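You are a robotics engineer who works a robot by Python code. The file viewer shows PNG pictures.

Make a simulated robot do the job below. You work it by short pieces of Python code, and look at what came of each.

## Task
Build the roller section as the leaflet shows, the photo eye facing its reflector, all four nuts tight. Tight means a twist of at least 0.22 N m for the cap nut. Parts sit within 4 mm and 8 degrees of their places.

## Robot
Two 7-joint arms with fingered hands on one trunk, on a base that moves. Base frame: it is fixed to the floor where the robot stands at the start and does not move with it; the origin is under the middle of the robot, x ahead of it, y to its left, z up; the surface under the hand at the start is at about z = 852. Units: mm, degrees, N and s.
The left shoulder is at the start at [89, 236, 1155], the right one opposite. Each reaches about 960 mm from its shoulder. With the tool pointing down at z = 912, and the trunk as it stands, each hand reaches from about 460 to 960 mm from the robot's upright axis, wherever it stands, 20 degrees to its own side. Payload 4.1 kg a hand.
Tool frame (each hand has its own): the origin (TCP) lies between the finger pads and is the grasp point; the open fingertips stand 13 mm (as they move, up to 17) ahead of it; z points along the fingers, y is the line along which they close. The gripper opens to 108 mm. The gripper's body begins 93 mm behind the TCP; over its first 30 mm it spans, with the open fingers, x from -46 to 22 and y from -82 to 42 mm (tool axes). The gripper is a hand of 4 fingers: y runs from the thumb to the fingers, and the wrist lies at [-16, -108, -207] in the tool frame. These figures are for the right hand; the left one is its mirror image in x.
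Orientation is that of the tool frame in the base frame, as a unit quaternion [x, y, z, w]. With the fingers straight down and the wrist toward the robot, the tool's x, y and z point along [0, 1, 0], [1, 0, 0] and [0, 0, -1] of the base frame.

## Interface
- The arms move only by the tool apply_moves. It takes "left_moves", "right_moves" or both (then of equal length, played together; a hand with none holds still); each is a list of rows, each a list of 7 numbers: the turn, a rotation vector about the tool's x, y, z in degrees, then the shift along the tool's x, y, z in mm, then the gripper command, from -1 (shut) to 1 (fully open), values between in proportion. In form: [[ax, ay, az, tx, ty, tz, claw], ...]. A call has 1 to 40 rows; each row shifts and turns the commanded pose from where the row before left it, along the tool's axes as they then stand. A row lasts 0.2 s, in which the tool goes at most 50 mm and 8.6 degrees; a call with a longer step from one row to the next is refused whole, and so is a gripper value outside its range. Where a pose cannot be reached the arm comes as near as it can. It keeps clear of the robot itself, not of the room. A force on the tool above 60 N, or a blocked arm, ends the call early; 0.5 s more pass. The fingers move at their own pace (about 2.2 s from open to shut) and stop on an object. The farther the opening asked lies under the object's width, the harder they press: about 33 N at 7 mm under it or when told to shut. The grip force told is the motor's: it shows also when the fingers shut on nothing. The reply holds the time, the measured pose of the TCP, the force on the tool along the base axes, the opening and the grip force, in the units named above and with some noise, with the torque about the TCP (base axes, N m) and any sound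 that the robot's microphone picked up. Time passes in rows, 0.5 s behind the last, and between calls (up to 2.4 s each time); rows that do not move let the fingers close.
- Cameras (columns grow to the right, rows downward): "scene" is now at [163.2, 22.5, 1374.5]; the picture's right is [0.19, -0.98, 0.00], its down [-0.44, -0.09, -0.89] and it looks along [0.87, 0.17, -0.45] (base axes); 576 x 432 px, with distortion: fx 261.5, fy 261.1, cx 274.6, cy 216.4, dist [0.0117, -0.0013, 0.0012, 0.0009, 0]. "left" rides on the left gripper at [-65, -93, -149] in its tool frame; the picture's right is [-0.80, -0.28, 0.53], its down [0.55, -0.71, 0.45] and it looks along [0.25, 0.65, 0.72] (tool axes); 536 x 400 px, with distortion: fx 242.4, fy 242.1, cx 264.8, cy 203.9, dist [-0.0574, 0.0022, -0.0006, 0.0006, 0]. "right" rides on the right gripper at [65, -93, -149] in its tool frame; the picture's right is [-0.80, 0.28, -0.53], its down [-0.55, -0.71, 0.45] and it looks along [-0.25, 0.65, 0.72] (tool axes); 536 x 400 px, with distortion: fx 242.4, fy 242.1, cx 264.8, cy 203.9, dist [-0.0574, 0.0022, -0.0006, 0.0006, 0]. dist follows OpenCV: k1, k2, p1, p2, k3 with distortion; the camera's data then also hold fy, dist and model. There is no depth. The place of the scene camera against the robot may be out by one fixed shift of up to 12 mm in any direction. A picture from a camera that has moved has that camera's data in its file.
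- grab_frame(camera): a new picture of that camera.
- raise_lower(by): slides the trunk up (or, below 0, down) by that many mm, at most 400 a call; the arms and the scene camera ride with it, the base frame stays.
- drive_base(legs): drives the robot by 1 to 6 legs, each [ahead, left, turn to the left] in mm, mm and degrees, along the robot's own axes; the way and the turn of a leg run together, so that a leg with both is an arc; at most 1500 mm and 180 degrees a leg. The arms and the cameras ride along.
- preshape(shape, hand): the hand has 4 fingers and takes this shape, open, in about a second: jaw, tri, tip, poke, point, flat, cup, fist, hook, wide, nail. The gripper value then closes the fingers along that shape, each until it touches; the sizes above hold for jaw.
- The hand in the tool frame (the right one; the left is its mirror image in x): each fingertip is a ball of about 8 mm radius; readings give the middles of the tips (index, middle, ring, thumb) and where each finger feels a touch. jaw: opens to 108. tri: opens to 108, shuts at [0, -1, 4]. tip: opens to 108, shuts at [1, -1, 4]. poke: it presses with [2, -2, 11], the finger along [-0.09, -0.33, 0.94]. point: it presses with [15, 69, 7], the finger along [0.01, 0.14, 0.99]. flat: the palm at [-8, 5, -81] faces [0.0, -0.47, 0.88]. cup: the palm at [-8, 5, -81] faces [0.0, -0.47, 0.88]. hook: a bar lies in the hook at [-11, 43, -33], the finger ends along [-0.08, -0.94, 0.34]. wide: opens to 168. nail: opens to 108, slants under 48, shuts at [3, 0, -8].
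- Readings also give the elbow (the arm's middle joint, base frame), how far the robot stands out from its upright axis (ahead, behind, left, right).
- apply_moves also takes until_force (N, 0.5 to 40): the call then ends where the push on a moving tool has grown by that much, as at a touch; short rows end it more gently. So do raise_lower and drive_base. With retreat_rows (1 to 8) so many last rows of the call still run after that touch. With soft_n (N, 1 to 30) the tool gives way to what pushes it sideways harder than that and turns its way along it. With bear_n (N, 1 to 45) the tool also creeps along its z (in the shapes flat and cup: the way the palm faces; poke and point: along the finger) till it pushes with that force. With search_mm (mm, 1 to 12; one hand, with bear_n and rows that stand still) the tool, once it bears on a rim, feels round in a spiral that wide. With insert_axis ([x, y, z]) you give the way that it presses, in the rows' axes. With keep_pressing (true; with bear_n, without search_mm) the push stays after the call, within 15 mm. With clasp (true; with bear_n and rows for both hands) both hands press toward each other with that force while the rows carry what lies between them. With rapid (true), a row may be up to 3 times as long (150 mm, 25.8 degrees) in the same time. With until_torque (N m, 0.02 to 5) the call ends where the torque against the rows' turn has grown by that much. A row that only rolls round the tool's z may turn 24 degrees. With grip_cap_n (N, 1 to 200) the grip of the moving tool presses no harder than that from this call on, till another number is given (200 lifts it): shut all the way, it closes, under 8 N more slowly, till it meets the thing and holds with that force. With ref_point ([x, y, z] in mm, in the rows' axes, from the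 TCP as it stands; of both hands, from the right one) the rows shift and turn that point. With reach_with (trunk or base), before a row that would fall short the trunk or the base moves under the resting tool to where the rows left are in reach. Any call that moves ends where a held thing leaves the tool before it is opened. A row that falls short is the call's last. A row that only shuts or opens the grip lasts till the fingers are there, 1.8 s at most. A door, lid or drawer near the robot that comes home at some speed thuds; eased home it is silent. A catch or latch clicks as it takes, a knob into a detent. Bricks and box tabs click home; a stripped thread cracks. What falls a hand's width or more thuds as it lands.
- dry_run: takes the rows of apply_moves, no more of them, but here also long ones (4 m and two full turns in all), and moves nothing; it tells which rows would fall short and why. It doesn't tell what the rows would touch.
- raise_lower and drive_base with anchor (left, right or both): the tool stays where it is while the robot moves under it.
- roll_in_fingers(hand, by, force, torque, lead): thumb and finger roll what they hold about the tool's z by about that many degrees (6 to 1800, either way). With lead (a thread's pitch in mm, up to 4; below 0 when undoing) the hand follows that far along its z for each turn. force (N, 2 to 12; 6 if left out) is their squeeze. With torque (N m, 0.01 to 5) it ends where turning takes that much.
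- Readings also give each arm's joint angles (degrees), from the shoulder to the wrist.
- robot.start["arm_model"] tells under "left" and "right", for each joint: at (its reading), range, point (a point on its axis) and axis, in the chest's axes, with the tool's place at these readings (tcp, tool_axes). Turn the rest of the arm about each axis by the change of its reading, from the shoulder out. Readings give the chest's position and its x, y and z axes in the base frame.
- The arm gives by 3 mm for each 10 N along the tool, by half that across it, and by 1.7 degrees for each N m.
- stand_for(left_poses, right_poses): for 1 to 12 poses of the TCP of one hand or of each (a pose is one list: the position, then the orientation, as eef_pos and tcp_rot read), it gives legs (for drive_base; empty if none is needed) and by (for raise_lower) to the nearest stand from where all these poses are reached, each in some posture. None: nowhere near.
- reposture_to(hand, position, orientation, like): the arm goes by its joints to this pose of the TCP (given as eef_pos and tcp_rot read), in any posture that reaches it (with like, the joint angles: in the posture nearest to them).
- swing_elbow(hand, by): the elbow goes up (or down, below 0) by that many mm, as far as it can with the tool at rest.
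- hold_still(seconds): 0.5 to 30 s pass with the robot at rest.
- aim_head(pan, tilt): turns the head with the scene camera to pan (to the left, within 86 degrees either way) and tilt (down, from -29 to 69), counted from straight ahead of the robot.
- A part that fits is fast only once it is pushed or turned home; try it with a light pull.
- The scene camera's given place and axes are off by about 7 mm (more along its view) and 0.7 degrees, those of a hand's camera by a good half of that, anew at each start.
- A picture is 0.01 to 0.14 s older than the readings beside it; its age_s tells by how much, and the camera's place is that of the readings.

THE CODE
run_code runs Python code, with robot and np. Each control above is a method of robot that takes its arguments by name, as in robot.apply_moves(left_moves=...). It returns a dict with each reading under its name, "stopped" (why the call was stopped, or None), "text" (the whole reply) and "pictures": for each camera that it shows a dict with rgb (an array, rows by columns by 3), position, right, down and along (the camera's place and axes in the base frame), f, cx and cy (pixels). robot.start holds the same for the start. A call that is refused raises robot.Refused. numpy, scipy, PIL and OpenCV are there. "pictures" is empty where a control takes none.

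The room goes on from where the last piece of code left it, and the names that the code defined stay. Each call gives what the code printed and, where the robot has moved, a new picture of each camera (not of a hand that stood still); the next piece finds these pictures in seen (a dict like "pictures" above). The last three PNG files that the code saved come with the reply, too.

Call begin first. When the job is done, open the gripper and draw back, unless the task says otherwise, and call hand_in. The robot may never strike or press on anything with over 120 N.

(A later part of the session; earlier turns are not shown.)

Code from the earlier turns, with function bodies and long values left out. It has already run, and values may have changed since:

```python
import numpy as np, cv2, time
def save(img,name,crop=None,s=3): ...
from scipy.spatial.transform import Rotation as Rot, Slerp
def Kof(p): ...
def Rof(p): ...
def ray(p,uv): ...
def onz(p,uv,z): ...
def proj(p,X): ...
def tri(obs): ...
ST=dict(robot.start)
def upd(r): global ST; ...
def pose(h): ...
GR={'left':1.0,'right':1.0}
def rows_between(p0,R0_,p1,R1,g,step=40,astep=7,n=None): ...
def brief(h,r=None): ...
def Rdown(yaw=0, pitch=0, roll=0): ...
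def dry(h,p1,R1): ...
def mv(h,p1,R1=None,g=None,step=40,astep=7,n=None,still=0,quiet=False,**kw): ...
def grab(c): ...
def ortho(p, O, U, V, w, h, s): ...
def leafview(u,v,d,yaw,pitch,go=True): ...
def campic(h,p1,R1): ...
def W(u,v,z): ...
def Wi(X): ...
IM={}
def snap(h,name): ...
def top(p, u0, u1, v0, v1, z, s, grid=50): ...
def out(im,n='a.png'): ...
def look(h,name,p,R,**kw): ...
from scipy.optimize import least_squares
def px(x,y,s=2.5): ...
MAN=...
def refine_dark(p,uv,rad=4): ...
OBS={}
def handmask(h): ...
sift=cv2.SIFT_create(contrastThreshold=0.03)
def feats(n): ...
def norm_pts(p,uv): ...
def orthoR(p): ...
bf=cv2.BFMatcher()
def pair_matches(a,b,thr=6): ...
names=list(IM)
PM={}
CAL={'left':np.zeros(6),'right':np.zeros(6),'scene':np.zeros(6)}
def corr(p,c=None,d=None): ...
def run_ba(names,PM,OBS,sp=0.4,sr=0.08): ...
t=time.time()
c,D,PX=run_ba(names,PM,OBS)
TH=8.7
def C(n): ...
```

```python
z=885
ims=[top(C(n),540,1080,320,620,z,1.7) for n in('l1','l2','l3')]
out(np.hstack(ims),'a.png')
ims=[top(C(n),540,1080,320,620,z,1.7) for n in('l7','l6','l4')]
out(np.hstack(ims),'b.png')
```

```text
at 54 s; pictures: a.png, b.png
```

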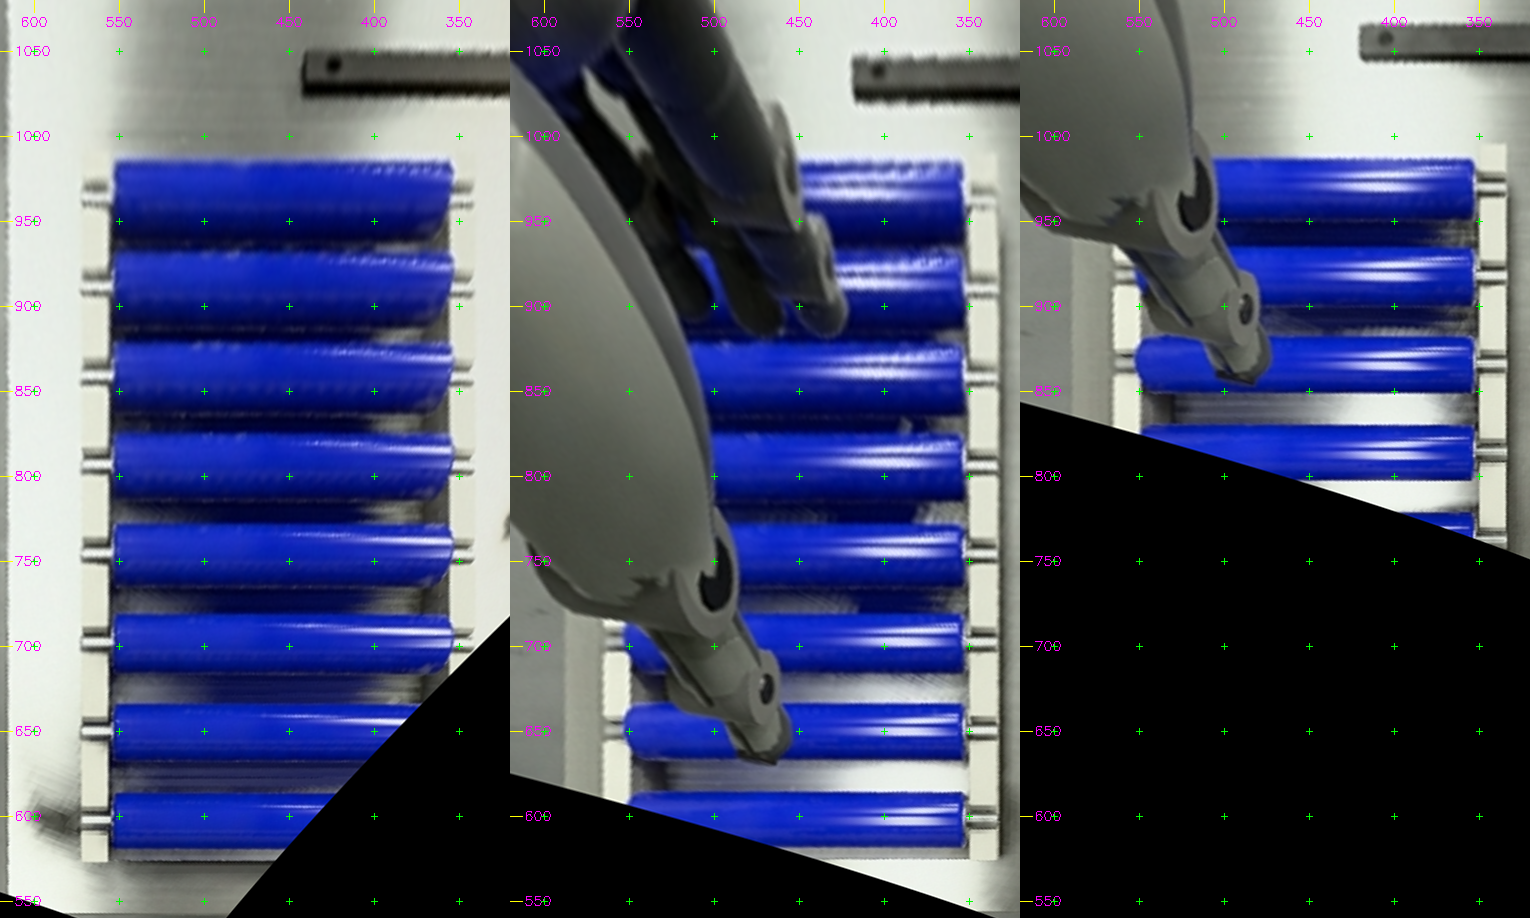

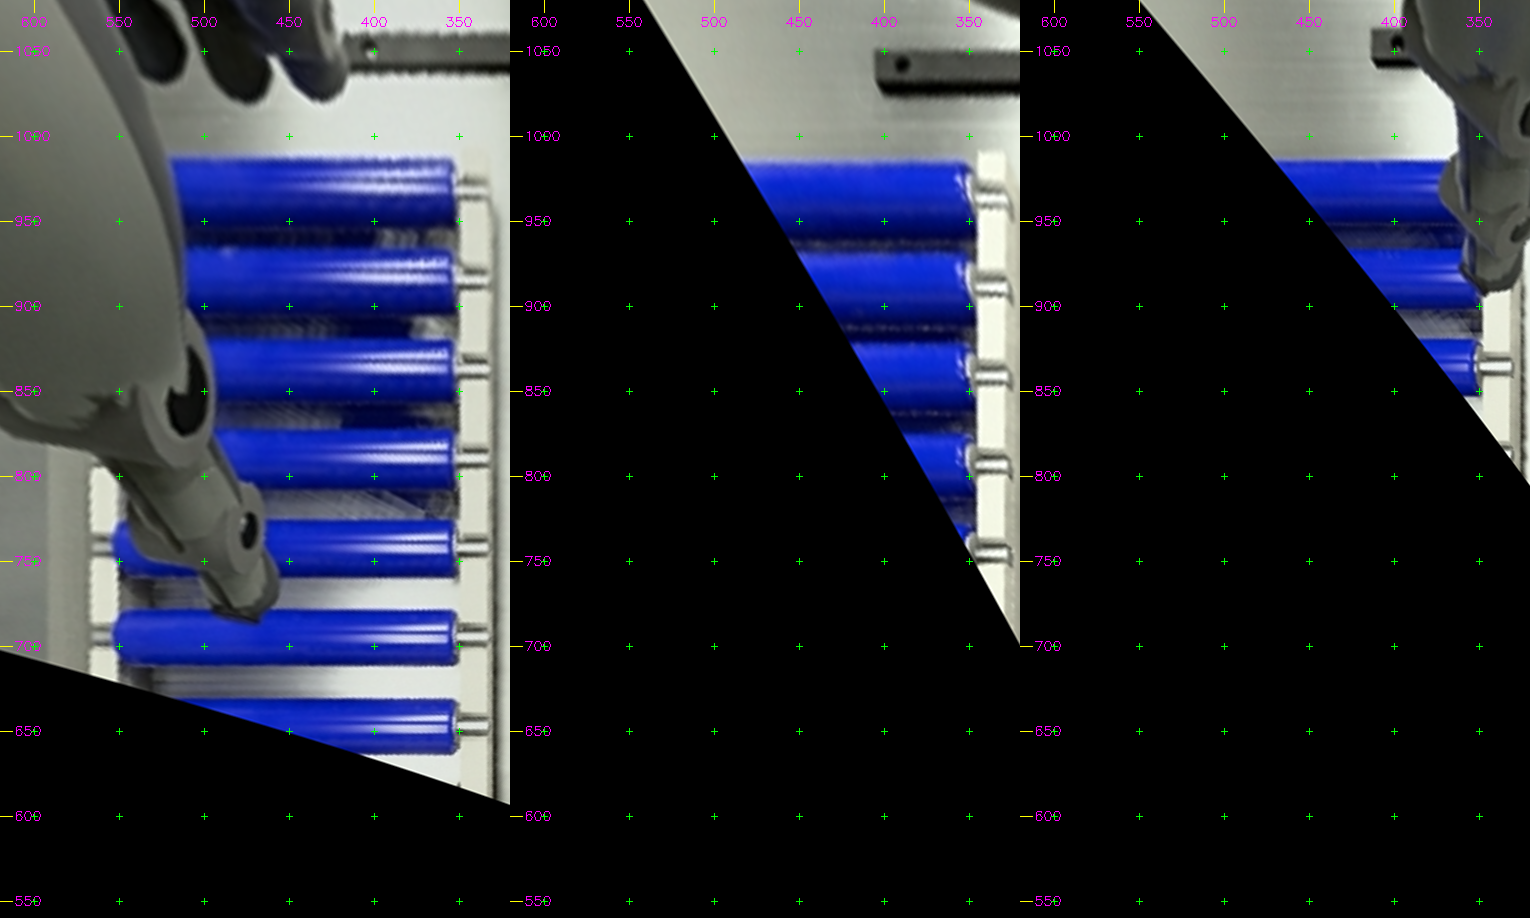

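```python
def U(h):
    p,R=pose(h); return Wi(p)
def shape(h,s):
    r=upd(robot.preshape(shape=s,hand=h)); GR[h]=1.0; print(ST[h+'_fingertips'],ST[h+'_finger_gap']); return r
def goto(h,p,R,g=None,tol=0.6,it=2,quiet=False,**kw):
    r=mv(h,p,R,g=g,still=1,quiet=True,**kw)
    for i in range(it):
        if r['stopped']: break
        p0,R0_=pose(h)
        if np.linalg.norm(p0-p)<tol and np.degrees((R0_.inv()*R).magnitude())<0.25: break
        r=mv(h,p,R,still=1,quiet=True)
    if not quiet: st(h,r)
    return r
def ypr(R):
    B=Rot.from_matrix(np.array([[0,1,0],[1,0,0],[0,0,-1.]]).T)
    e=(R*B.inv()).as_euler('ZYX',degrees=True); return np.array([e[0]-TH,-e[1],e[2]])
def st(h,r=None):
    r=r or {}
    p,R=pose(h)
    extra=[l for l in r.get('text','').split('\n') if not any(l.startswith(s) for s in('time:','left_','right_','trunk travel','robot x','stands out','chest','head pan'))]
    extra+=[l for l in r.get('text','').split('\n') if l.startswith(h) and ('touch' in l or 'mean' in l)]
    print(h[0].upper(),'t',ST['time'],'uvz',Wi(p),'ypr',np.round(ypr(R),2).tolist(),'F',Wi(ST[h+'_wrist_force']),'T',np.round(Wi(ST[h+'_ft_torque']),2).tolist(),'gap',ST[h+'_finger_gap'],'gf',ST[h+'_grip_force'],'stop',r.get('stopped'),extra or '')
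def RD(yaw=0,pitch=0,roll=0): return Rdown(TH+yaw,pitch,roll)
def touch(h,d,f=2.0,step=1.0,**kw):
    p,R=pose(h); d=W(*d); n=int(np.ceil(np.linalg.norm(d)/step))
    r=mv(h,p+d,R,n=min(n,40),quiet=True,until_force=f,**kw); st(h,r); return r
shape('right','poke')
goto('right',W(824.5,-208,1000),RD(0))
r=goto('right',W(824.5,-208,940),RD(0))
r=touch('right',(0,0,-30))
print(r['text'])
```

```text
[[2.9, 7.0, 5.3], [-9.2, -3.8, -47.8], [-28.2, -7.3, -56.4], [7.2, -1.1, -42.5]] 0.0
R t 59.0 uvz [ 824.5 -208.8  998.9] ypr [-0.19, -0.4, 0.11] F [-0.4  0.9 -0.1] T [-0.01, 0.01, 0.03] gap 0.0 gf 0.0 stop None ["right joints allow a turn about the tool's z of: [110.0, -220.0]"]
R t 61.2 uvz [ 824.2 -207.3  939.1] ypr [0.22, -0.0, 0.0] F [0.7 1.  0.2] T [-0.04, 0.01, -0.03] gap 0.0 gf 0.0 stop None ["right joints allow a turn about the tool's z of: [100.0, -230.0]"]
R t 64.8 uvz [ 826.9 -207.   927.7] ypr [0.22, -0.0, 0.0] F [ 0.7 -0.  -0.8] T [0.03, -0.01, -0.02] gap 0.0 gf 0.0 stop stopped in row 15 (right hand): the force on the tool changed by as much as was asked; the commanded pose now lies on the row's line, as far along as the tool got ["right joints allow a turn about the tool's z of: [100.0, -230.0]", "stopped in row 15 (right hand): the force on the tool changed by as much as was asked; the commanded pose now lies on the row's line, as far along as the tool got"]
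time: 64.8
left_eef_pos: [687.0, 465.8, 1130.1]
left_tcp_rot: [0.651, 0.759, -0.002, -0.002]
left_wrist_force: [-0.2, 0.0, -0.1]
left_ft_torque: [-0.02, 0.03, 0.02]
left_finger_gap: 107.4
left_grip_force: 0.0
left_shape: jaw
left_fingertips: [[-8.9, 60.5, 3.8], [10.6, 62.4, 3.7], [27.9, 61.8, 0.3], [6.9, -60.4, 1.8]]
left_joint angles: [47.7, 79.7, -15.4, 118.0, 75.4, -91.4, 43.5]
left_elbow: [308.2, 581.8, 1156.8]
right_eef_pos: [848.7, -79.5, 927.7]
right_tcp_rot: [0.65, 0.76, 0.0, 0.0]
right_wrist_force: [0.7, 0.1, -0.8]
right_ft_torque: [0.03, -0.01, -0.02]
right_finger_gap: 0.0
right_grip_force: 0.0
right_shape: poke
right_fingertips: [[2.7, -2.4, 3.0], [-9.4, -4.4, -51.4], [-27.3, -6.8, -60.2], [6.5, -4.9, -43.7]]
right_joint angles: [63.9, 51.9, -62.8, 116.0, 43.9, -82.6, 76.0]
right_elbow: [622.8, -430.4, 1090.5]
right joints allow a turn about the tool's z of: [100.0, -230.0]
trunk travel left (down, up): [-654.0, 286.0]
robot x, y, heading: [162.8, -38.5, 9.0]
stands out: [719.0, 289.0, 668.0, 530.0]
chest position: [162.4, -34.7, 1147.0]
chest axes: [[0.988, 0.1541, -0.004], [-0.1541, 0.9881, -0.0009], [0.0038, 0.0015, 1.0]]
head pan, tilt: [11.2, 26.7]
stopped in row 15 (right hand): the force on the tool changed by as much as was asked; the commanded pose now lies on the row's line, as far along as the tool got
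at 65 s; pictures: scene, right
```

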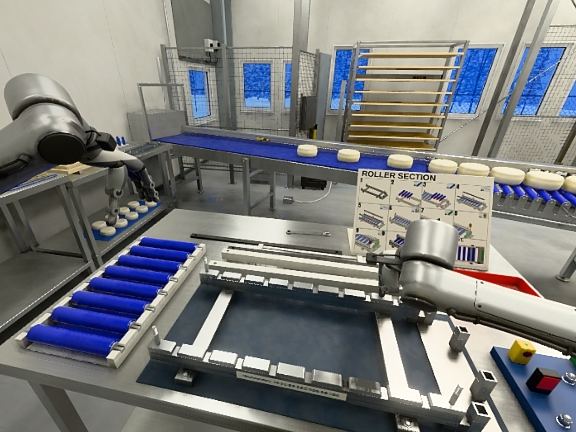

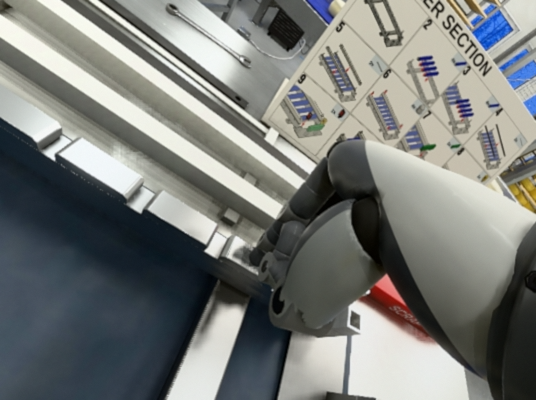

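```python
def rel(h,d=(0,0,0),rv=(0,0,0),n=1,still=2,g=None,quiet=False,**kw):
    # shift d and turn rv (deg) given in u,v,z axes, about the TCP
    p,R=pose(h); R1=Rot.from_rotvec(np.radians(W(*rv)))*R
    r=mv(h,p+W(*d),R1,g=g,n=n,still=still,quiet=True,**kw)
    if not quiet: st(h,r)
    return r
def st(h,r=None):
    r=r or {}
    p,R=pose(h)
    extra=[l for l in r.get('text','').split('\n') if not any(l.startswith(s) for s in('time:','left_','right_','trunk travel','robot x','stands out','chest','head pan','stopped in','left joints allow','right joints allow'))]
    extra+=[l for l in r.get('text','').split('\n') if l.startswith(h) and ('touch' in l or 'mean' in l or 'feel' in l)]
    s=r.get('stopped')
    print(h[0].upper(),'t',ST['time'],'uvz',Wi(p),'ypr',np.round(ypr(R),2).tolist(),'F',Wi(ST[h+'_wrist_force']),'T',np.round(Wi(ST[h+'_ft_torque']),2).tolist(),'gap',ST[h+'_finger_gap'],'gf',ST[h+'_grip_force'],('STOP '+s) if s else '',[e for e in extra if e] or '')
for i in range(6):
    r=rel('right',(0,0,-0.7),still=4); print(ST['right_fingertips'][0])
    if ST['right_wrist_force'][2]>6: break
print(r['text'])
```

```text
R t 65.9 uvz [ 827.4 -206.6  927.7] ypr [0.22, -0.0, 0.0] F [0.4 0.5 2.4] T [-0.01, 0.02, 0.01] gap 0.0 gf 0.1  ['right_mean force: [-0.22, -0.08, 1.88]', 'right_touch: [[5.1, 2.9, 11.6], -, -, -]']
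[2.1, 0.2, 3.2]
R t 67.4 uvz [ 827.4 -206.7  927.7] ypr [0.22, 0.16, -0.01] F [0.  0.2 3. ] T [0.01, -0.0, -0.01] gap 0.0 gf 0.1  ['right_mean force: [0.33, 0.2, 2.22]', 'right_touch: [[5.1, 3.6, 11.0], -, -, -]']
[3.2, 0.6, 3.1]
R t 68.8 uvz [ 827.8 -207.2  928.4] ypr [0.22, -0.0, 0.0] F [-0.7 -0.6  1.8] T [-0.03, -0.01, -0.02] gap 0.0 gf 0.0  ['right_mean force: [-0.26, 0.12, 1.37]', 'right_touch: [[6.6, 3.2, 10.9], -, -, -]']
[2.6, -0.7, 2.5]
R t 70.3 uvz [ 826.1 -207.1  928.4] ypr [0.06, 0.16, -0.01] F [-2.1  0.1  6.6] T [0.0, 0.01, 0.03] gap 0.0 gf 0.1  ['right_mean force: [-1.63, 0.24, 4.62]', 'right_touch: [[5.1, 5.8, 12.8], -, -, -]']
[1.8, 1.6, 3.9]
time: 70.3
left_eef_pos: [685.2, 464.8, 1131.7]
left_tcp_rot: [0.651, 0.759, -0.002, -0.002]
left_wrist_force: [-0.7, -0.3, -0.3]
left_mean force: [0.07, -0.01, -0.12]
left_ft_torque: [-0.02, -0.02, 0.03]
left_finger_gap: 107.4
left_grip_force: 0.1
left_shape: jaw
left_fingertips: [[-8.9, 60.5, 3.8], [10.6, 62.4, 3.7], [27.9, 61.8, 0.3], [6.9, -60.4, 1.8]]
left_joint angles: [47.7, 79.6, -15.4, 118.0, 75.4, -91.4, 43.5]
left_elbow: [309.2, 579.7, 1158.1]
right_eef_pos: [847.9, -79.8, 928.4]
right_tcp_rot: [0.651, 0.759, 0.001, 0.001]
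right_wrist_force: [-2.1, -0.2, 6.6]
right_mean force: [-1.63, 0.24, 4.62]
right_ft_torque: [0.0, 0.01, 0.03]
right_finger_gap: 0.0
right_grip_force: 0.1
right_shape: poke
right_fingertips: [[1.8, 1.6, 3.9], [-9.4, -4.4, -51.4], [-27.3, -6.8, -60.2], [6.3, -2.7, -44.3]]
right_touch: [[5.1, 5.8, 12.8], -, -, -]
right_joint angles: [63.8, 51.7, -62.8, 115.8, 43.6, -82.9, 76.4]
right_elbow: [619.0, -429.9, 1087.4]
right joints allow a turn about the tool's z of: [100.0, -230.0]
trunk travel left (down, up): [-654.0, 286.0]
robot x, y, heading: [162.8, -38.5, 9.0]
stands out: [719.0, 289.0, 668.0, 528.0]
chest position: [161.8, -34.9, 1147.0]
chest axes: [[0.9881, 0.1541, -0.0029], [-0.1541, 0.9881, -0.0011], [0.0027, 0.0016, 1.0]]
head pan, tilt: [11.2, 26.7]
at 70 s; pictures: scene
```

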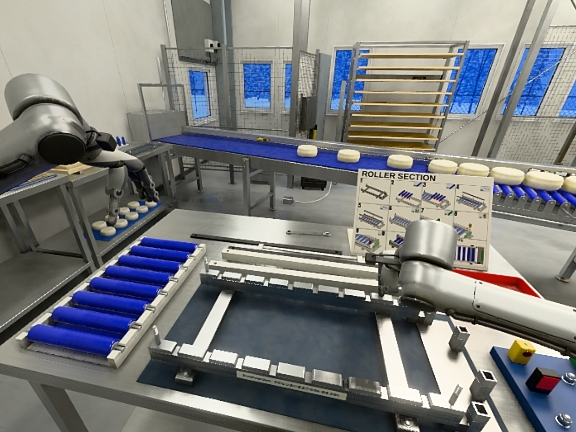

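```python
rel('right',(0,0,40),n=2)
for i in range(10):
    r=upd(robot.hold_still(seconds=1.0)); print(ST['time'],U('right'),np.round(ypr(pose('right')[1]),2),U('left'),ST['chest position'],ST['chest axes'][2],ST['robot x, y, heading'])
```

```text
R t 72.1 uvz [ 826.8 -208.4  964.1] ypr [-0.1, 0.09, 0.07] F [ 0.2 -0.1 -0.3] T [-0.01, -0.01, -0.02] gap 0.0 gf 0.1  ['right_mean force: [-0.05, -0.02, 0.11]']
73.1 [ 827.6 -207.7  965.5] [-0.1  0.1  0.1] [ 749.   356.  1129.8] [163.9, -34.2, 1147.7] [0.0039, 0.0015, 1.0] [162.8, -38.5, 9.0]
74.1 [ 827.6 -207.7  965.4] [-0.1  0.1  0.1] [ 749.   356.  1129.8] [163.9, -34.2, 1147.7] [0.0039, 0.0015, 1.0] [162.8, -38.5, 9.0]
75.1 [ 827.6 -207.7  965.4] [-0.1  0.1  0.1] [ 749.   356.  1129.9] [163.9, -34.2, 1147.7] [0.0039, 0.0015, 1.0] [162.8, -38.5, 9.0]
76.1 [ 827.6 -207.7  965.4] [-0.1  0.1  0.1] [ 749.   356.  1129.8] [163.9, -34.2, 1147.7] [0.0039, 0.0015, 1.0] [162.8, -38.5, 9.0]
77.1 [ 827.6 -207.7  965.4] [-0.1  0.1  0.1] [ 749.   356.  1129.9] [163.9, -34.2, 1147.7] [0.0039, 0.0015, 1.0] [162.8, -38.5, 9.0]
78.1 [ 827.6 -207.7  965.4] [-0.1  0.1  0.1] [ 749.   356.  1129.8] [163.9, -34.2, 1147.7] [0.0039, 0.0015, 1.0] [162.8, -38.5, 9.0]
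79.1 [ 827.6 -207.7  965.4] [-0.1  0.1  0.1] [ 749.   356.  1129.8] [163.9, -34.2, 1147.7] [0.0039, 0.0015, 1.0] [162.8, -38.5, 9.0]
80.1 [ 827.6 -207.7  965.4] [-0.1  0.1  0.1] [ 749.   356.  1129.9] [163.9, -34.2, 1147.7] [0.0039, 0.0015, 1.0] [162.8, -38.5, 9.0]
81.1 [ 827.6 -207.7  965.4] [-0.1  0.1  0.1] [ 749.   356.  1129.8] [163.9, -34.2, 1147.7] [0.0039, 0.0015, 1.0] [162.8, -38.5, 9.0]
82.1 [ 827.6 -207.7  965.4] [-0.1  0.1  0.1] [ 749.   356.  1129.8] [163.9, -34.2, 1147.7] [0.0039, 0.0015, 1.0] [162.8, -38.5, 9.0]
at 82 s; pictures: scene, right
```

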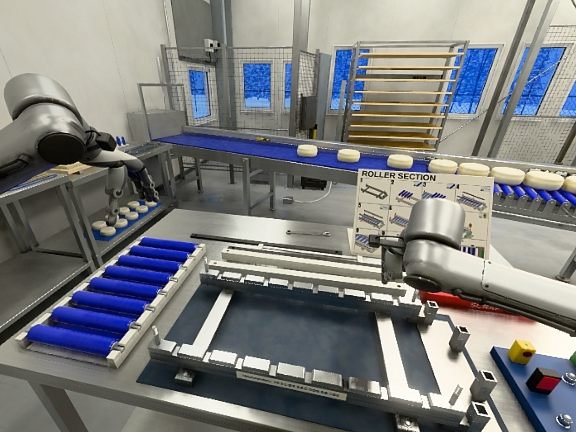

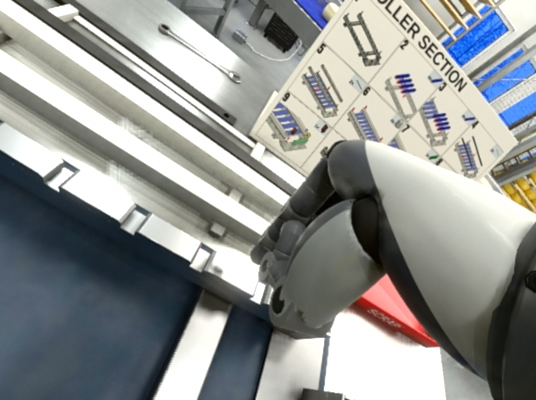

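```python
for i in range(6):
    r=upd(robot.apply_moves(right_moves=[[0,0,0,0,0,0,1]]*2)); print(ST['time'],U('right'),np.round(ypr(pose('right')[1]),2),U('left'),ST['chest position'],ST['right_joint angles'])
for i in range(8):
    r=upd(robot.apply_moves(right_moves=[[0,0,0,0.5,0,0,1]]+[[0,0,0,0,0,0,1]]*2)); print(ST['time'],U('right'),np.round(ypr(pose('right')[1]),2),U('left'),ST['chest position'],ST['right_joint angles'])
r=upd(robot.hold_still(seconds=1.0)); print(U('right'))
```

```text
82.6 [ 827.6 -207.7  965.4] [-0.1  0.1  0.1] [ 749.   356.  1129.8] [163.9, -34.2, 1147.7] [66.8, 52.5, -60.4, 116.5, 47.8, -85.6, 75.4]
83.1 [ 827.6 -207.7  965.4] [-0.1  0.1  0.1] [ 749.   356.  1129.9] [163.9, -34.2, 1147.7] [66.8, 52.5, -60.4, 116.5, 47.8, -85.6, 75.4]
83.6 [ 827.6 -207.7  965.4] [-0.1  0.1  0.1] [ 749.   356.  1129.8] [163.9, -34.2, 1147.7] [66.8, 52.5, -60.4, 116.5, 47.8, -85.6, 75.4]
84.1 [ 827.6 -207.7  965.4] [-0.1  0.1  0.1] [ 749.   356.  1129.8] [163.9, -34.2, 1147.7] [66.8, 52.5, -60.4, 116.5, 47.8, -85.6, 75.4]
84.6 [ 827.6 -207.7  965.4] [-0.1  0.1  0.1] [ 749.   356.  1129.8] [163.9, -34.2, 1147.7] [66.8, 52.5, -60.4, 116.5, 47.8, -85.6, 75.4]
85.1 [ 827.6 -207.7  965.4] [-0.1  0.1  0.1] [ 749.   356.  1129.9] [163.9, -34.2, 1147.7] [66.8, 52.5, -60.4, 116.5, 47.8, -85.6, 75.4]
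85.8 [ 827.6 -207.7  965.4] [-0.1  0.1  0.1] [ 749.   356.  1129.9] [163.9, -34.2, 1147.7] [66.8, 52.5, -60.4, 116.5, 47.8, -85.6, 75.4]
86.5 [ 827.2 -206.6  965.5] [-0.1  0.1  0.1] [ 749.   356.  1129.8] [163.9, -34.2, 1147.7] [66.8, 52.5, -60.4, 116.4, 47.8, -85.5, 75.3]
87.2 [ 827.1 -206.8  964.1] [-0.1  0.1  0.1] [ 749.   356.  1129.8] [163.9, -34.2, 1147.7] [66.7, 52.3, -60.5, 116.5, 47.6, -85.6, 75.5]
87.9 [ 827.  -205.8  964.8] [-0.1  0.1  0.1] [ 749.   356.1 1129.8] [163.9, -34.2, 1147.7] [66.9, 52.2, -60.5, 116.5, 47.7, -85.8, 75.5]
88.6 [ 826.9 -205.7  964.8] [-0.1  0.1  0.1] [ 749.   356.  1129.8] [163.9, -34.2, 1147.7] [66.9, 52.2, -60.5, 116.5, 47.7, -85.8, 75.5]
89.3 [ 827.  -204.5  964.9] [-0.1  0.1  0.1] [ 749.   356.  1129.8] [163.9, -34.2, 1147.7] [66.9, 52.1, -60.5, 116.4, 47.7, -85.8, 75.5]
90.0 [ 826.9 -204.3  964.8] [-0.1  0.1  0.1] [ 749.   356.  1129.9] [163.9, -34.2, 1147.7] [66.9, 52.0, -60.5, 116.5, 47.7, -85.9, 75.6]
90.7 [ 826.9 -204.3  964.9] [-0.1  0.1  0.1] [ 749.   356.  1129.8] [163.9, -34.2, 1147.7] [66.9, 52.0, -60.5, 116.5, 47.7, -85.9, 75.6]
[ 826.9 -204.3  964.9]
at 92 s; pictures: scene, right
```

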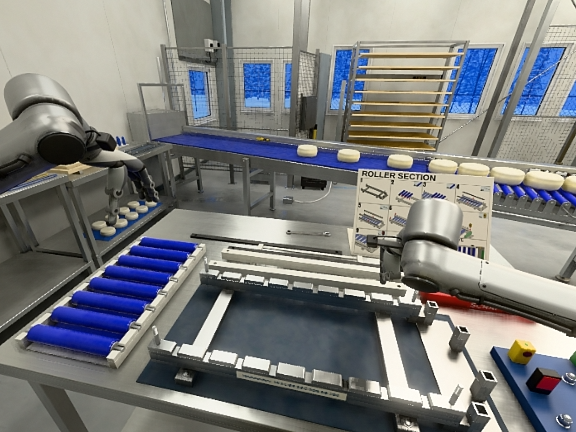

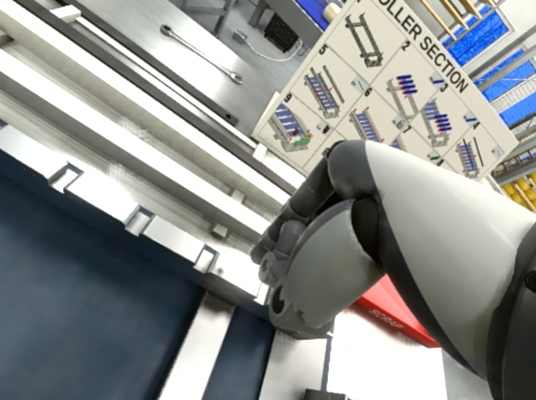

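```python
rel('right',(0,0,100),n=3)
shape('right','jaw')
mv('right',W(760,-450,1100),RD(0))
r=upd(robot.aim_head(pan=5,tilt=45))
upd(robot.hold_still(seconds=0.5))
snap('scene','s1'); save(IM['s1'],'a.png',None,2.5)
for h in('left','right'):
    p=IM[h[0]+'2']; CAL[h][:3]+=orthoR(p).T@np.array([0,0,5.0])
print(CAL)
for k in PX: PX[k]=PX[k]+np.array([0,0,5.])
print({k:(np.round((proj(IM['s1'],PX[k])[0]+0.5)*2.5-0.5)).tolist() for k in PX})
```

```text
R t 92.9 uvz [ 829.4 -203.2 1065.2] ypr [-0.1, 0.09, 0.07] F [-0.5 -0.1  0.8] T [0.03, 0.04, 0.01] gap 0.0 gf 0.1  ['right_mean force: [-0.19, 0.37, 0.16]']
[[6.9, 58.4, 5.5], [-9.1, 57.2, 4.0], [-27.8, 56.7, 2.4], [-7.6, -59.1, 1.6]] 104.0
right t 96.2 p [ 814.8 -335.  1101.1] x [-0.15, 0.989, -0.0] z [0.003, 0.0, -1.0] F [-0.3, -0.3, -0.6] T [-0.01, -0.03, 0.0] gap 105.9 gf 0.0 stop None
{'left': array([ 0.7, -2.1, -2.7,  0.2,  0.3,  0.9]), 'right': array([-0.6, -2.6,  2.1, -0.1,  0.2,  0.1]), 'scene': array([0., 0., 0., 0., 0., 0.])}
{'b1R': [931.0, 461.0], 'b2R': [934.0, 430.0], 'd1R': [924.0, 421.0], 'd2R': [784.0, 393.0], 'b1L': [473.0, 442.0], 'b2L': [502.0, 409.0], 'd1L': [516.0, 402.0], 'd2L': [411.0, 375.0], 'sFL': [442.0, 427.0], 'sFR': [974.0, 454.0], 'sNR': [1044.0, 647.0], 'kF': [1003.0, 494.0], 'kG2': [1064.0, 541.0], 'kG1': [1103.0, 628.0], 'kN': [1080.0, 686.0], 'matFR': [1035.0, 518.0], 'matFL': [451.0, 482.0], 'leafBL': [820.0, 398.0], 'leafTL': [843.0, 149.0], 'ring': [660.0, 351.0]}
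at 98 s; pictures: scene, right, a.png
```

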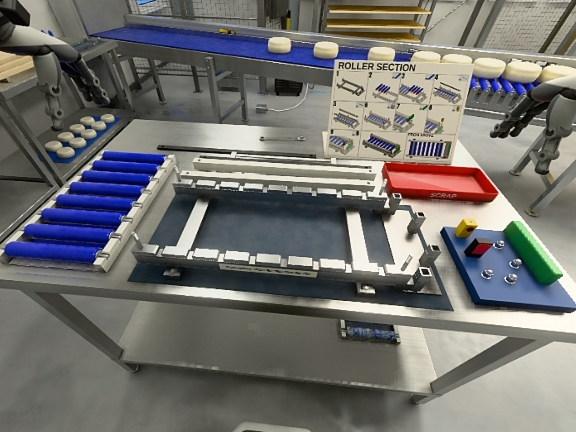

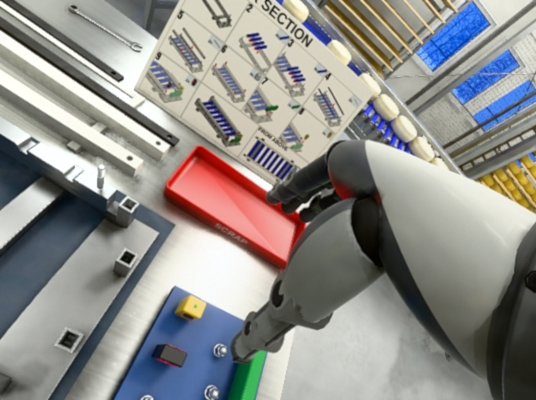

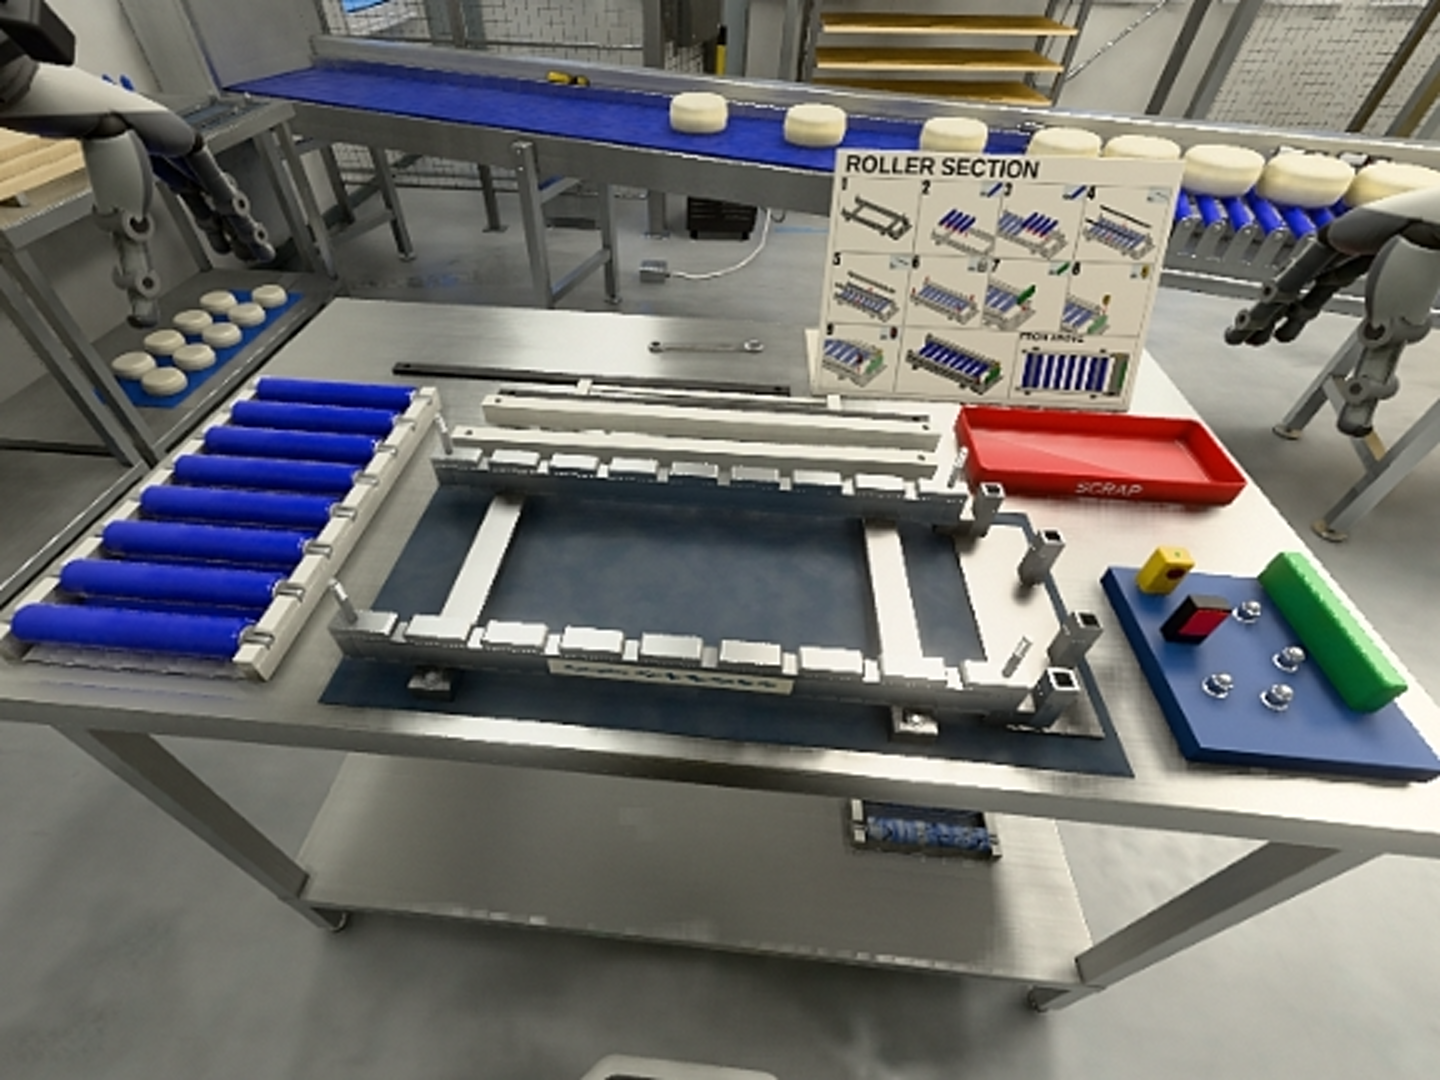

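```python
for k,xy in dict(b1R=(920,458),b1L=(468,432),b2L=(496,403),d2L=(404,369),d2R=(779,389),sFL=(438,418),sFR=(963,451),sNR=(1026,640),kF=(992,491),kG2=(1050,538),kG1=(1088,620),kN=(1063,680),leafTL=(835,150),ring=(655,347)).items():
    OBS[k]['s1']=px(*xy)
OBS['sNL']={'s1':px(335,583),'l2':px(1270,703),'r8':px(553,78)}
feats('s1')
for a in names:
    m=pair_matches(a,'s1',8)
    if len(m)>=8: PM[a,'s1']=m
names=list(IM)
import inspect
ZC={'d2L':858.3,'d2R':858.3,'leafBL':853.5}
def run_ba(names,PM,OBS,sp=0.4,sr=0.08):
    keys=list(OBS); X0=np.array([tri([(corr(IM[n]),uv) for n,uv in OBS[k].items()])[0] for k in keys])
    NP={ab:(norm_pts(IM[ab[0]],IM[ab[0]]['kp'][m[:,0]]),norm_pts(IM[ab[1]],IM[ab[1]]['kp'][m[:,1]])) for ab,m in PM.items()}
    NO={k:{n:norm_pts(IM[n],[uv])[0] for n,uv in OBS[k].items()} for k in keys}
    cams=['left','right','scene']; R0s={n:orthoR(IM[n]) for n in names}
    def unpack(x): return x[:18].reshape(3,6),x[18:18+6*len(names)].reshape(-1,6),x[18+6*len(names):].reshape(-1,3)
    def res(x,split=False):
        c,d,X=unpack(x); C={}
        Rc=Rot.from_rotvec(np.radians(c[:,3:])).as_matrix();Rd=Rot.from_rotvec(np.radians(d[:,3:])).as_matrix()
        for i,n in enumerate(names):
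            j=cams.index(IM[n]['cam']); C[n]=(IM[n]['position']+R0s[n]@c[j,:3]+d[i,:3],Rd[i]@R0s[n]@Rc[j])
        r1=[]
        for (a,b),(na_,nb_) in NP.items():
            da=na_@C[a][1].T;db=nb_@C[b][1].T
            da/=np.linalg.norm(da,axis=1)[:,None];db/=np.linalg.norm(db,axis=1)[:,None]
            t=C[b][0]-C[a][0];t=t/np.linalg.norm(t)
            na=np.cross(t,da);nb=np.cross(t,db)
            r1.append((na*db).sum(1)/np.sqrt((na**2).sum(1)+(nb**2).sum(1))*242)
        r1=np.concatenate(r1)
        r2=[]
        for k,Xk in zip(keys,X):
            for n,m in NO[k].items():
                q=(Xk-C[n][0])@C[n][1]; r2.append((q[:2]/q[2]-m[:2])*242)
        r2=np.concatenate(r2)
        r3=np.r_[(c/np.array([[4,4,4,.6,.6,.6]]*2+[[10,10,10,1,1,1]])).ravel(),(d/np.array([sp]*3+[sr]*3)).ravel(),[(X[keys.index(k),2]-z)/0.5 for k,z in ZC.items()]]
        if split: return r1,r2,r3
        rob=lambda r,s: np.sign(r)*np.sqrt(2*np.log1p((r/s)**2/2))
        return np.r_[rob(r1,0.3)*0.7,rob(r2,0.5)*1.2,r3]
    x0=np.r_[CAL['left'],CAL['right'],CAL['scene'],np.zeros(6*len(names)),X0.ravel()]
    s=least_squares(res,x0,max_nfev=40)
    c,d,X=unpack(s.x); r1,r2,r3=res(s.x,True)
    print('epi med',np.median(abs(r1)),'man rms',np.sqrt((r2**2).mean()),'med',np.median(abs(r2)))
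    cov=np.linalg.inv(s.jac.T@s.jac); sd=np.sqrt(np.diag(cov))
    for j,h in enumerate(cams): print(h,np.round(c[j],2).tolist(),np.round(sd[6*j:6*j+6],2).tolist())
    return c,dict(zip(names,d)),dict(zip(keys,X))
c,D,PX=run_ba(names,PM,OBS)
CAL['left'],CAL['right'],CAL['scene']=c[0].copy(),c[1].copy(),c[2].copy()
for k in PX: print(k,Wi(PX[k]))
out(ortho(C('s1'),W(589,90,920),W(0,-1,0),W(0,0,-1),220,50,5),'a.png')
```

```text
epi med 0.1240570389826505 man rms 0.39575505247123377 med 0.21346980372546986
left [1.56, -2.21, -2.07, 0.11, 0.28, 0.94] [0.59, 0.59, 0.59, 0.06, 0.06, 0.06]
right [-1.34, -2.23, 2.81, -0.16, 0.26, 0.13] [0.49, 0.46, 0.54, 0.05, 0.05, 0.05]
scene [0.23, 8.27, -4.71, -0.01, 0.64, -0.55] [0.95, 0.96, 0.97, 0.09, 0.1, 0.1]
b1R [ 905.6 -269.4  889.6]
b2R [ 965.8 -283.8  889.5]
d1R [1010.  -283.7  872.6]
d2R [1081.4 -111.6  858.3]
b1L [896.4 253.6 888.7]
b2L [966.3 239.4 888.5]
d1L [1012.6  238.8  868.7]
d2L [1080.5  411.9  858.2]
sFL [824.7 245.4 959.5]
sFR [ 824.3 -278.   962.2]
sNR [ 599.2 -278.1  961.8]
kF [ 824.3 -320.6  914.6]
kG2 [ 762.1 -360.4  913.5]
kG1 [ 662.1 -360.9  914. ]
kN [ 599.5 -321.   916.3]
matFR [ 868.  -387.5  846.8]
matFL [865.9 279.6 850.6]
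leafBL [1081.7 -160.9  853.4]
leafTL [1229.4 -158.  1114.6]
ring [1185.1   70.8  855.5]
sNL [599.5 244.3 958.8]
at 98 s; pictures: a.png
```

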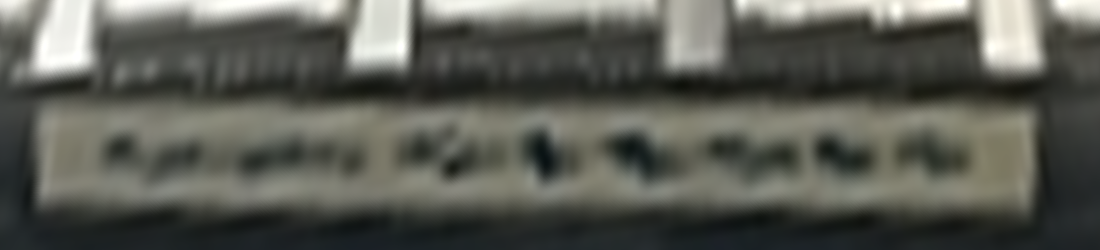

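```python
def gv(mm): return float(np.clip(mm/54-1,-1,1))
def setg(h,g,rows=1,quiet=False,**kw):
    GR[h]=g
    r=upd(robot.apply_moves(**{h+'_moves':[[0,0,0,0,0,0,float(g)]]*rows},**kw))
    if not quiet: st(h,r); print(ST[h+'_fingertips'])
    return r
def view(h,name=None):
    p=snap(h,name or '_'+h); return corr(p)
def draw(p,polys,s=3,crop=None,col=(0,255,0)):
    im=p['rgb']; x0,y0=0,0
    if crop is not None:
        x0,y0,x1,y1=crop; x0=max(0,x0);y0=max(0,y0); im=im[y0:y1,x0:x1]
    im=cv2.resize(im,None,fx=s,fy=s,interpolation=cv2.INTER_CUBIC)
    for X in polys:
        uv=(proj(p,X)-[x0,y0]+0.5)*s-0.5
        if np.abs(uv).max()>1e5: continue
        if len(uv)==1: cv2.drawMarker(im,tuple(int(round(a)) for a in uv[0]),col,cv2.MARKER_CROSS,9,1)
        else: cv2.polylines(im,[np.round(uv*16).astype(np.int32)],False,col,1,cv2.LINE_AA,4)
    return im
def around(p,X,w,h=None):
    h=h or w; x,y=proj(p,X)[0]; x=int(np.clip(x,w,p['rgb'].shape[1]-w));y=int(np.clip(y,h,p['rgb'].shape[0]-h)); return (x-w,y-h,x+w,y+h)
def hs(ims):
    H=max(i.shape[0] for i in ims); return np.hstack([np.pad(i,((0,H-i.shape[0]),(0,4),(0,0))) for i in ims])
def vs(ims):
    Wd=max(i.shape[1] for i in ims); return np.vstack([np.pad(i,((0,4),(0,Wd-i.shape[1]),(0,0))) for i in ims])
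goto('left',W(598,452,1000),RD(0),g=gv(39))
goto('left',W(598,452,925),RD(0))
print(ST['left_fingertips'],ST['left_elbow'])
pl=view('left');ps=view('scene')
out(hs([draw(pl,[],3,(180,100,536,400)),draw(ps,[],6,(0,130,150,290))]))
```

```text
L t 101.0 uvz [ 599.2  452.1 1000. ] ypr [0.06, -0.34, -0.14] F [0.4 0.4 0.8] T [0.0, 0.0, 0.03] gap 37.8 gf 0.1  
L t 102.8 uvz [597.7 452.2 925.2] ypr [0.06, 0.32, -0.02] F [0.5 0.3 0.5] T [-0.0, -0.03, -0.01] gap 37.8 gf 0.1  
[[-9.1, 26.7, 4.4], [9.5, 27.4, 5.6], [26.8, 28.5, 0.6], [2.3, -27.4, 2.9]] [87.7, 555.9, 1014.7]
at 103 s; pictures: scene, left, a.png
```

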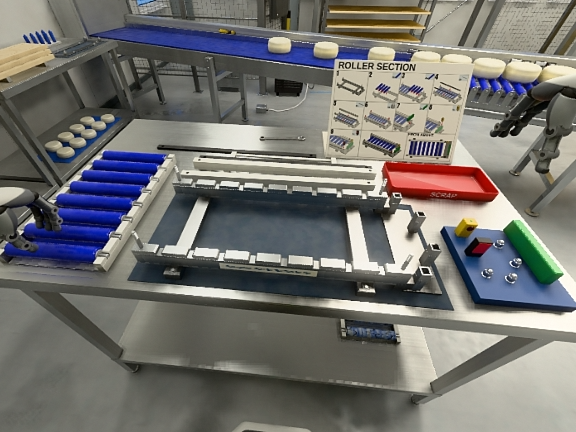

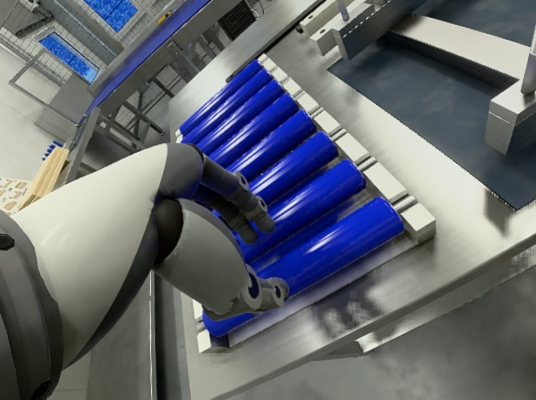

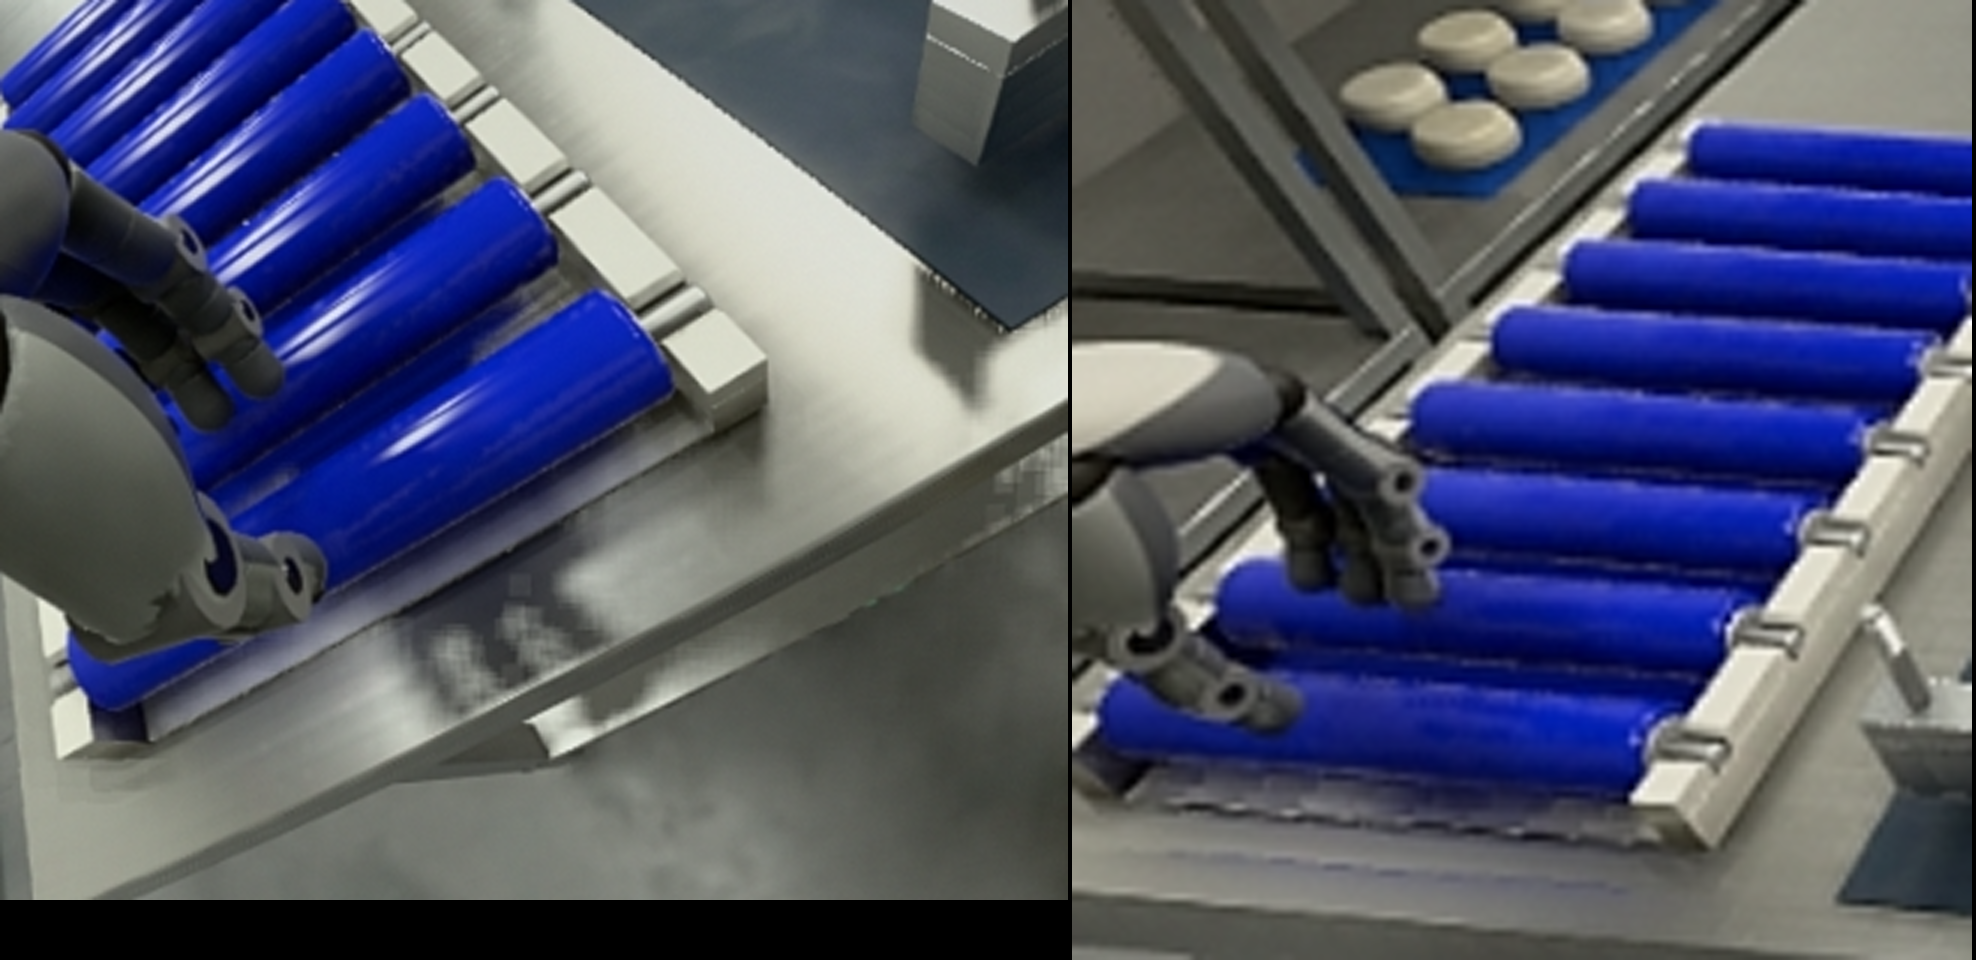

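```python
def circ(c,a,r,n=25):
    a=np.array(a,float)/np.linalg.norm(a); e1=np.cross(a,[0,0,1.]) if abs(a[2])<.9 else np.cross(a,[1,0,0.]); e1/=np.linalg.norm(e1); e2=np.cross(a,e1)
    t=np.linspace(0,2*np.pi,n); return np.array(c)+r*(np.cos(t)[:,None]*e1+np.sin(t)[:,None]*e2)
def sil(p,c,a,r,L,n=12):
    o=p['position']-c; o=o-a*(o@a); d=np.linalg.norm(o); e1=o/d; e2=np.cross(a,e1); ca=r/d; sa=np.sqrt(1-ca*ca)
    t=np.linspace(-L/2,L/2,n)[:,None]
    return [c+t*a+r*(ca*e1+s*sa*e2) for s in(1,-1)]
def rollerpolys(p,c,a,r=16,L=200):
    a=np.array(a,float)/np.linalg.norm(a)
    return sil(p,c,a,r,L)+[circ(c+s*a*L/2,a,r) for s in(1,-1)]+[circ(c+s*a*118,a,5) for s in(1,-1)]
def rackpolys(p): return sum([rollerpolys(p,W(598+54*k,454,877),W(0,1,0)) for k in(0,1,2,4,7)],[])
out(draw(pl,rackpolys(pl),4,(180,40,460,380)),'a.png')
p=C('l1');out(draw(p,rackpolys(p),4,(280,60,536,380)),'b.png')
```

```text
at 103 s; pictures: a.png, b.png
```

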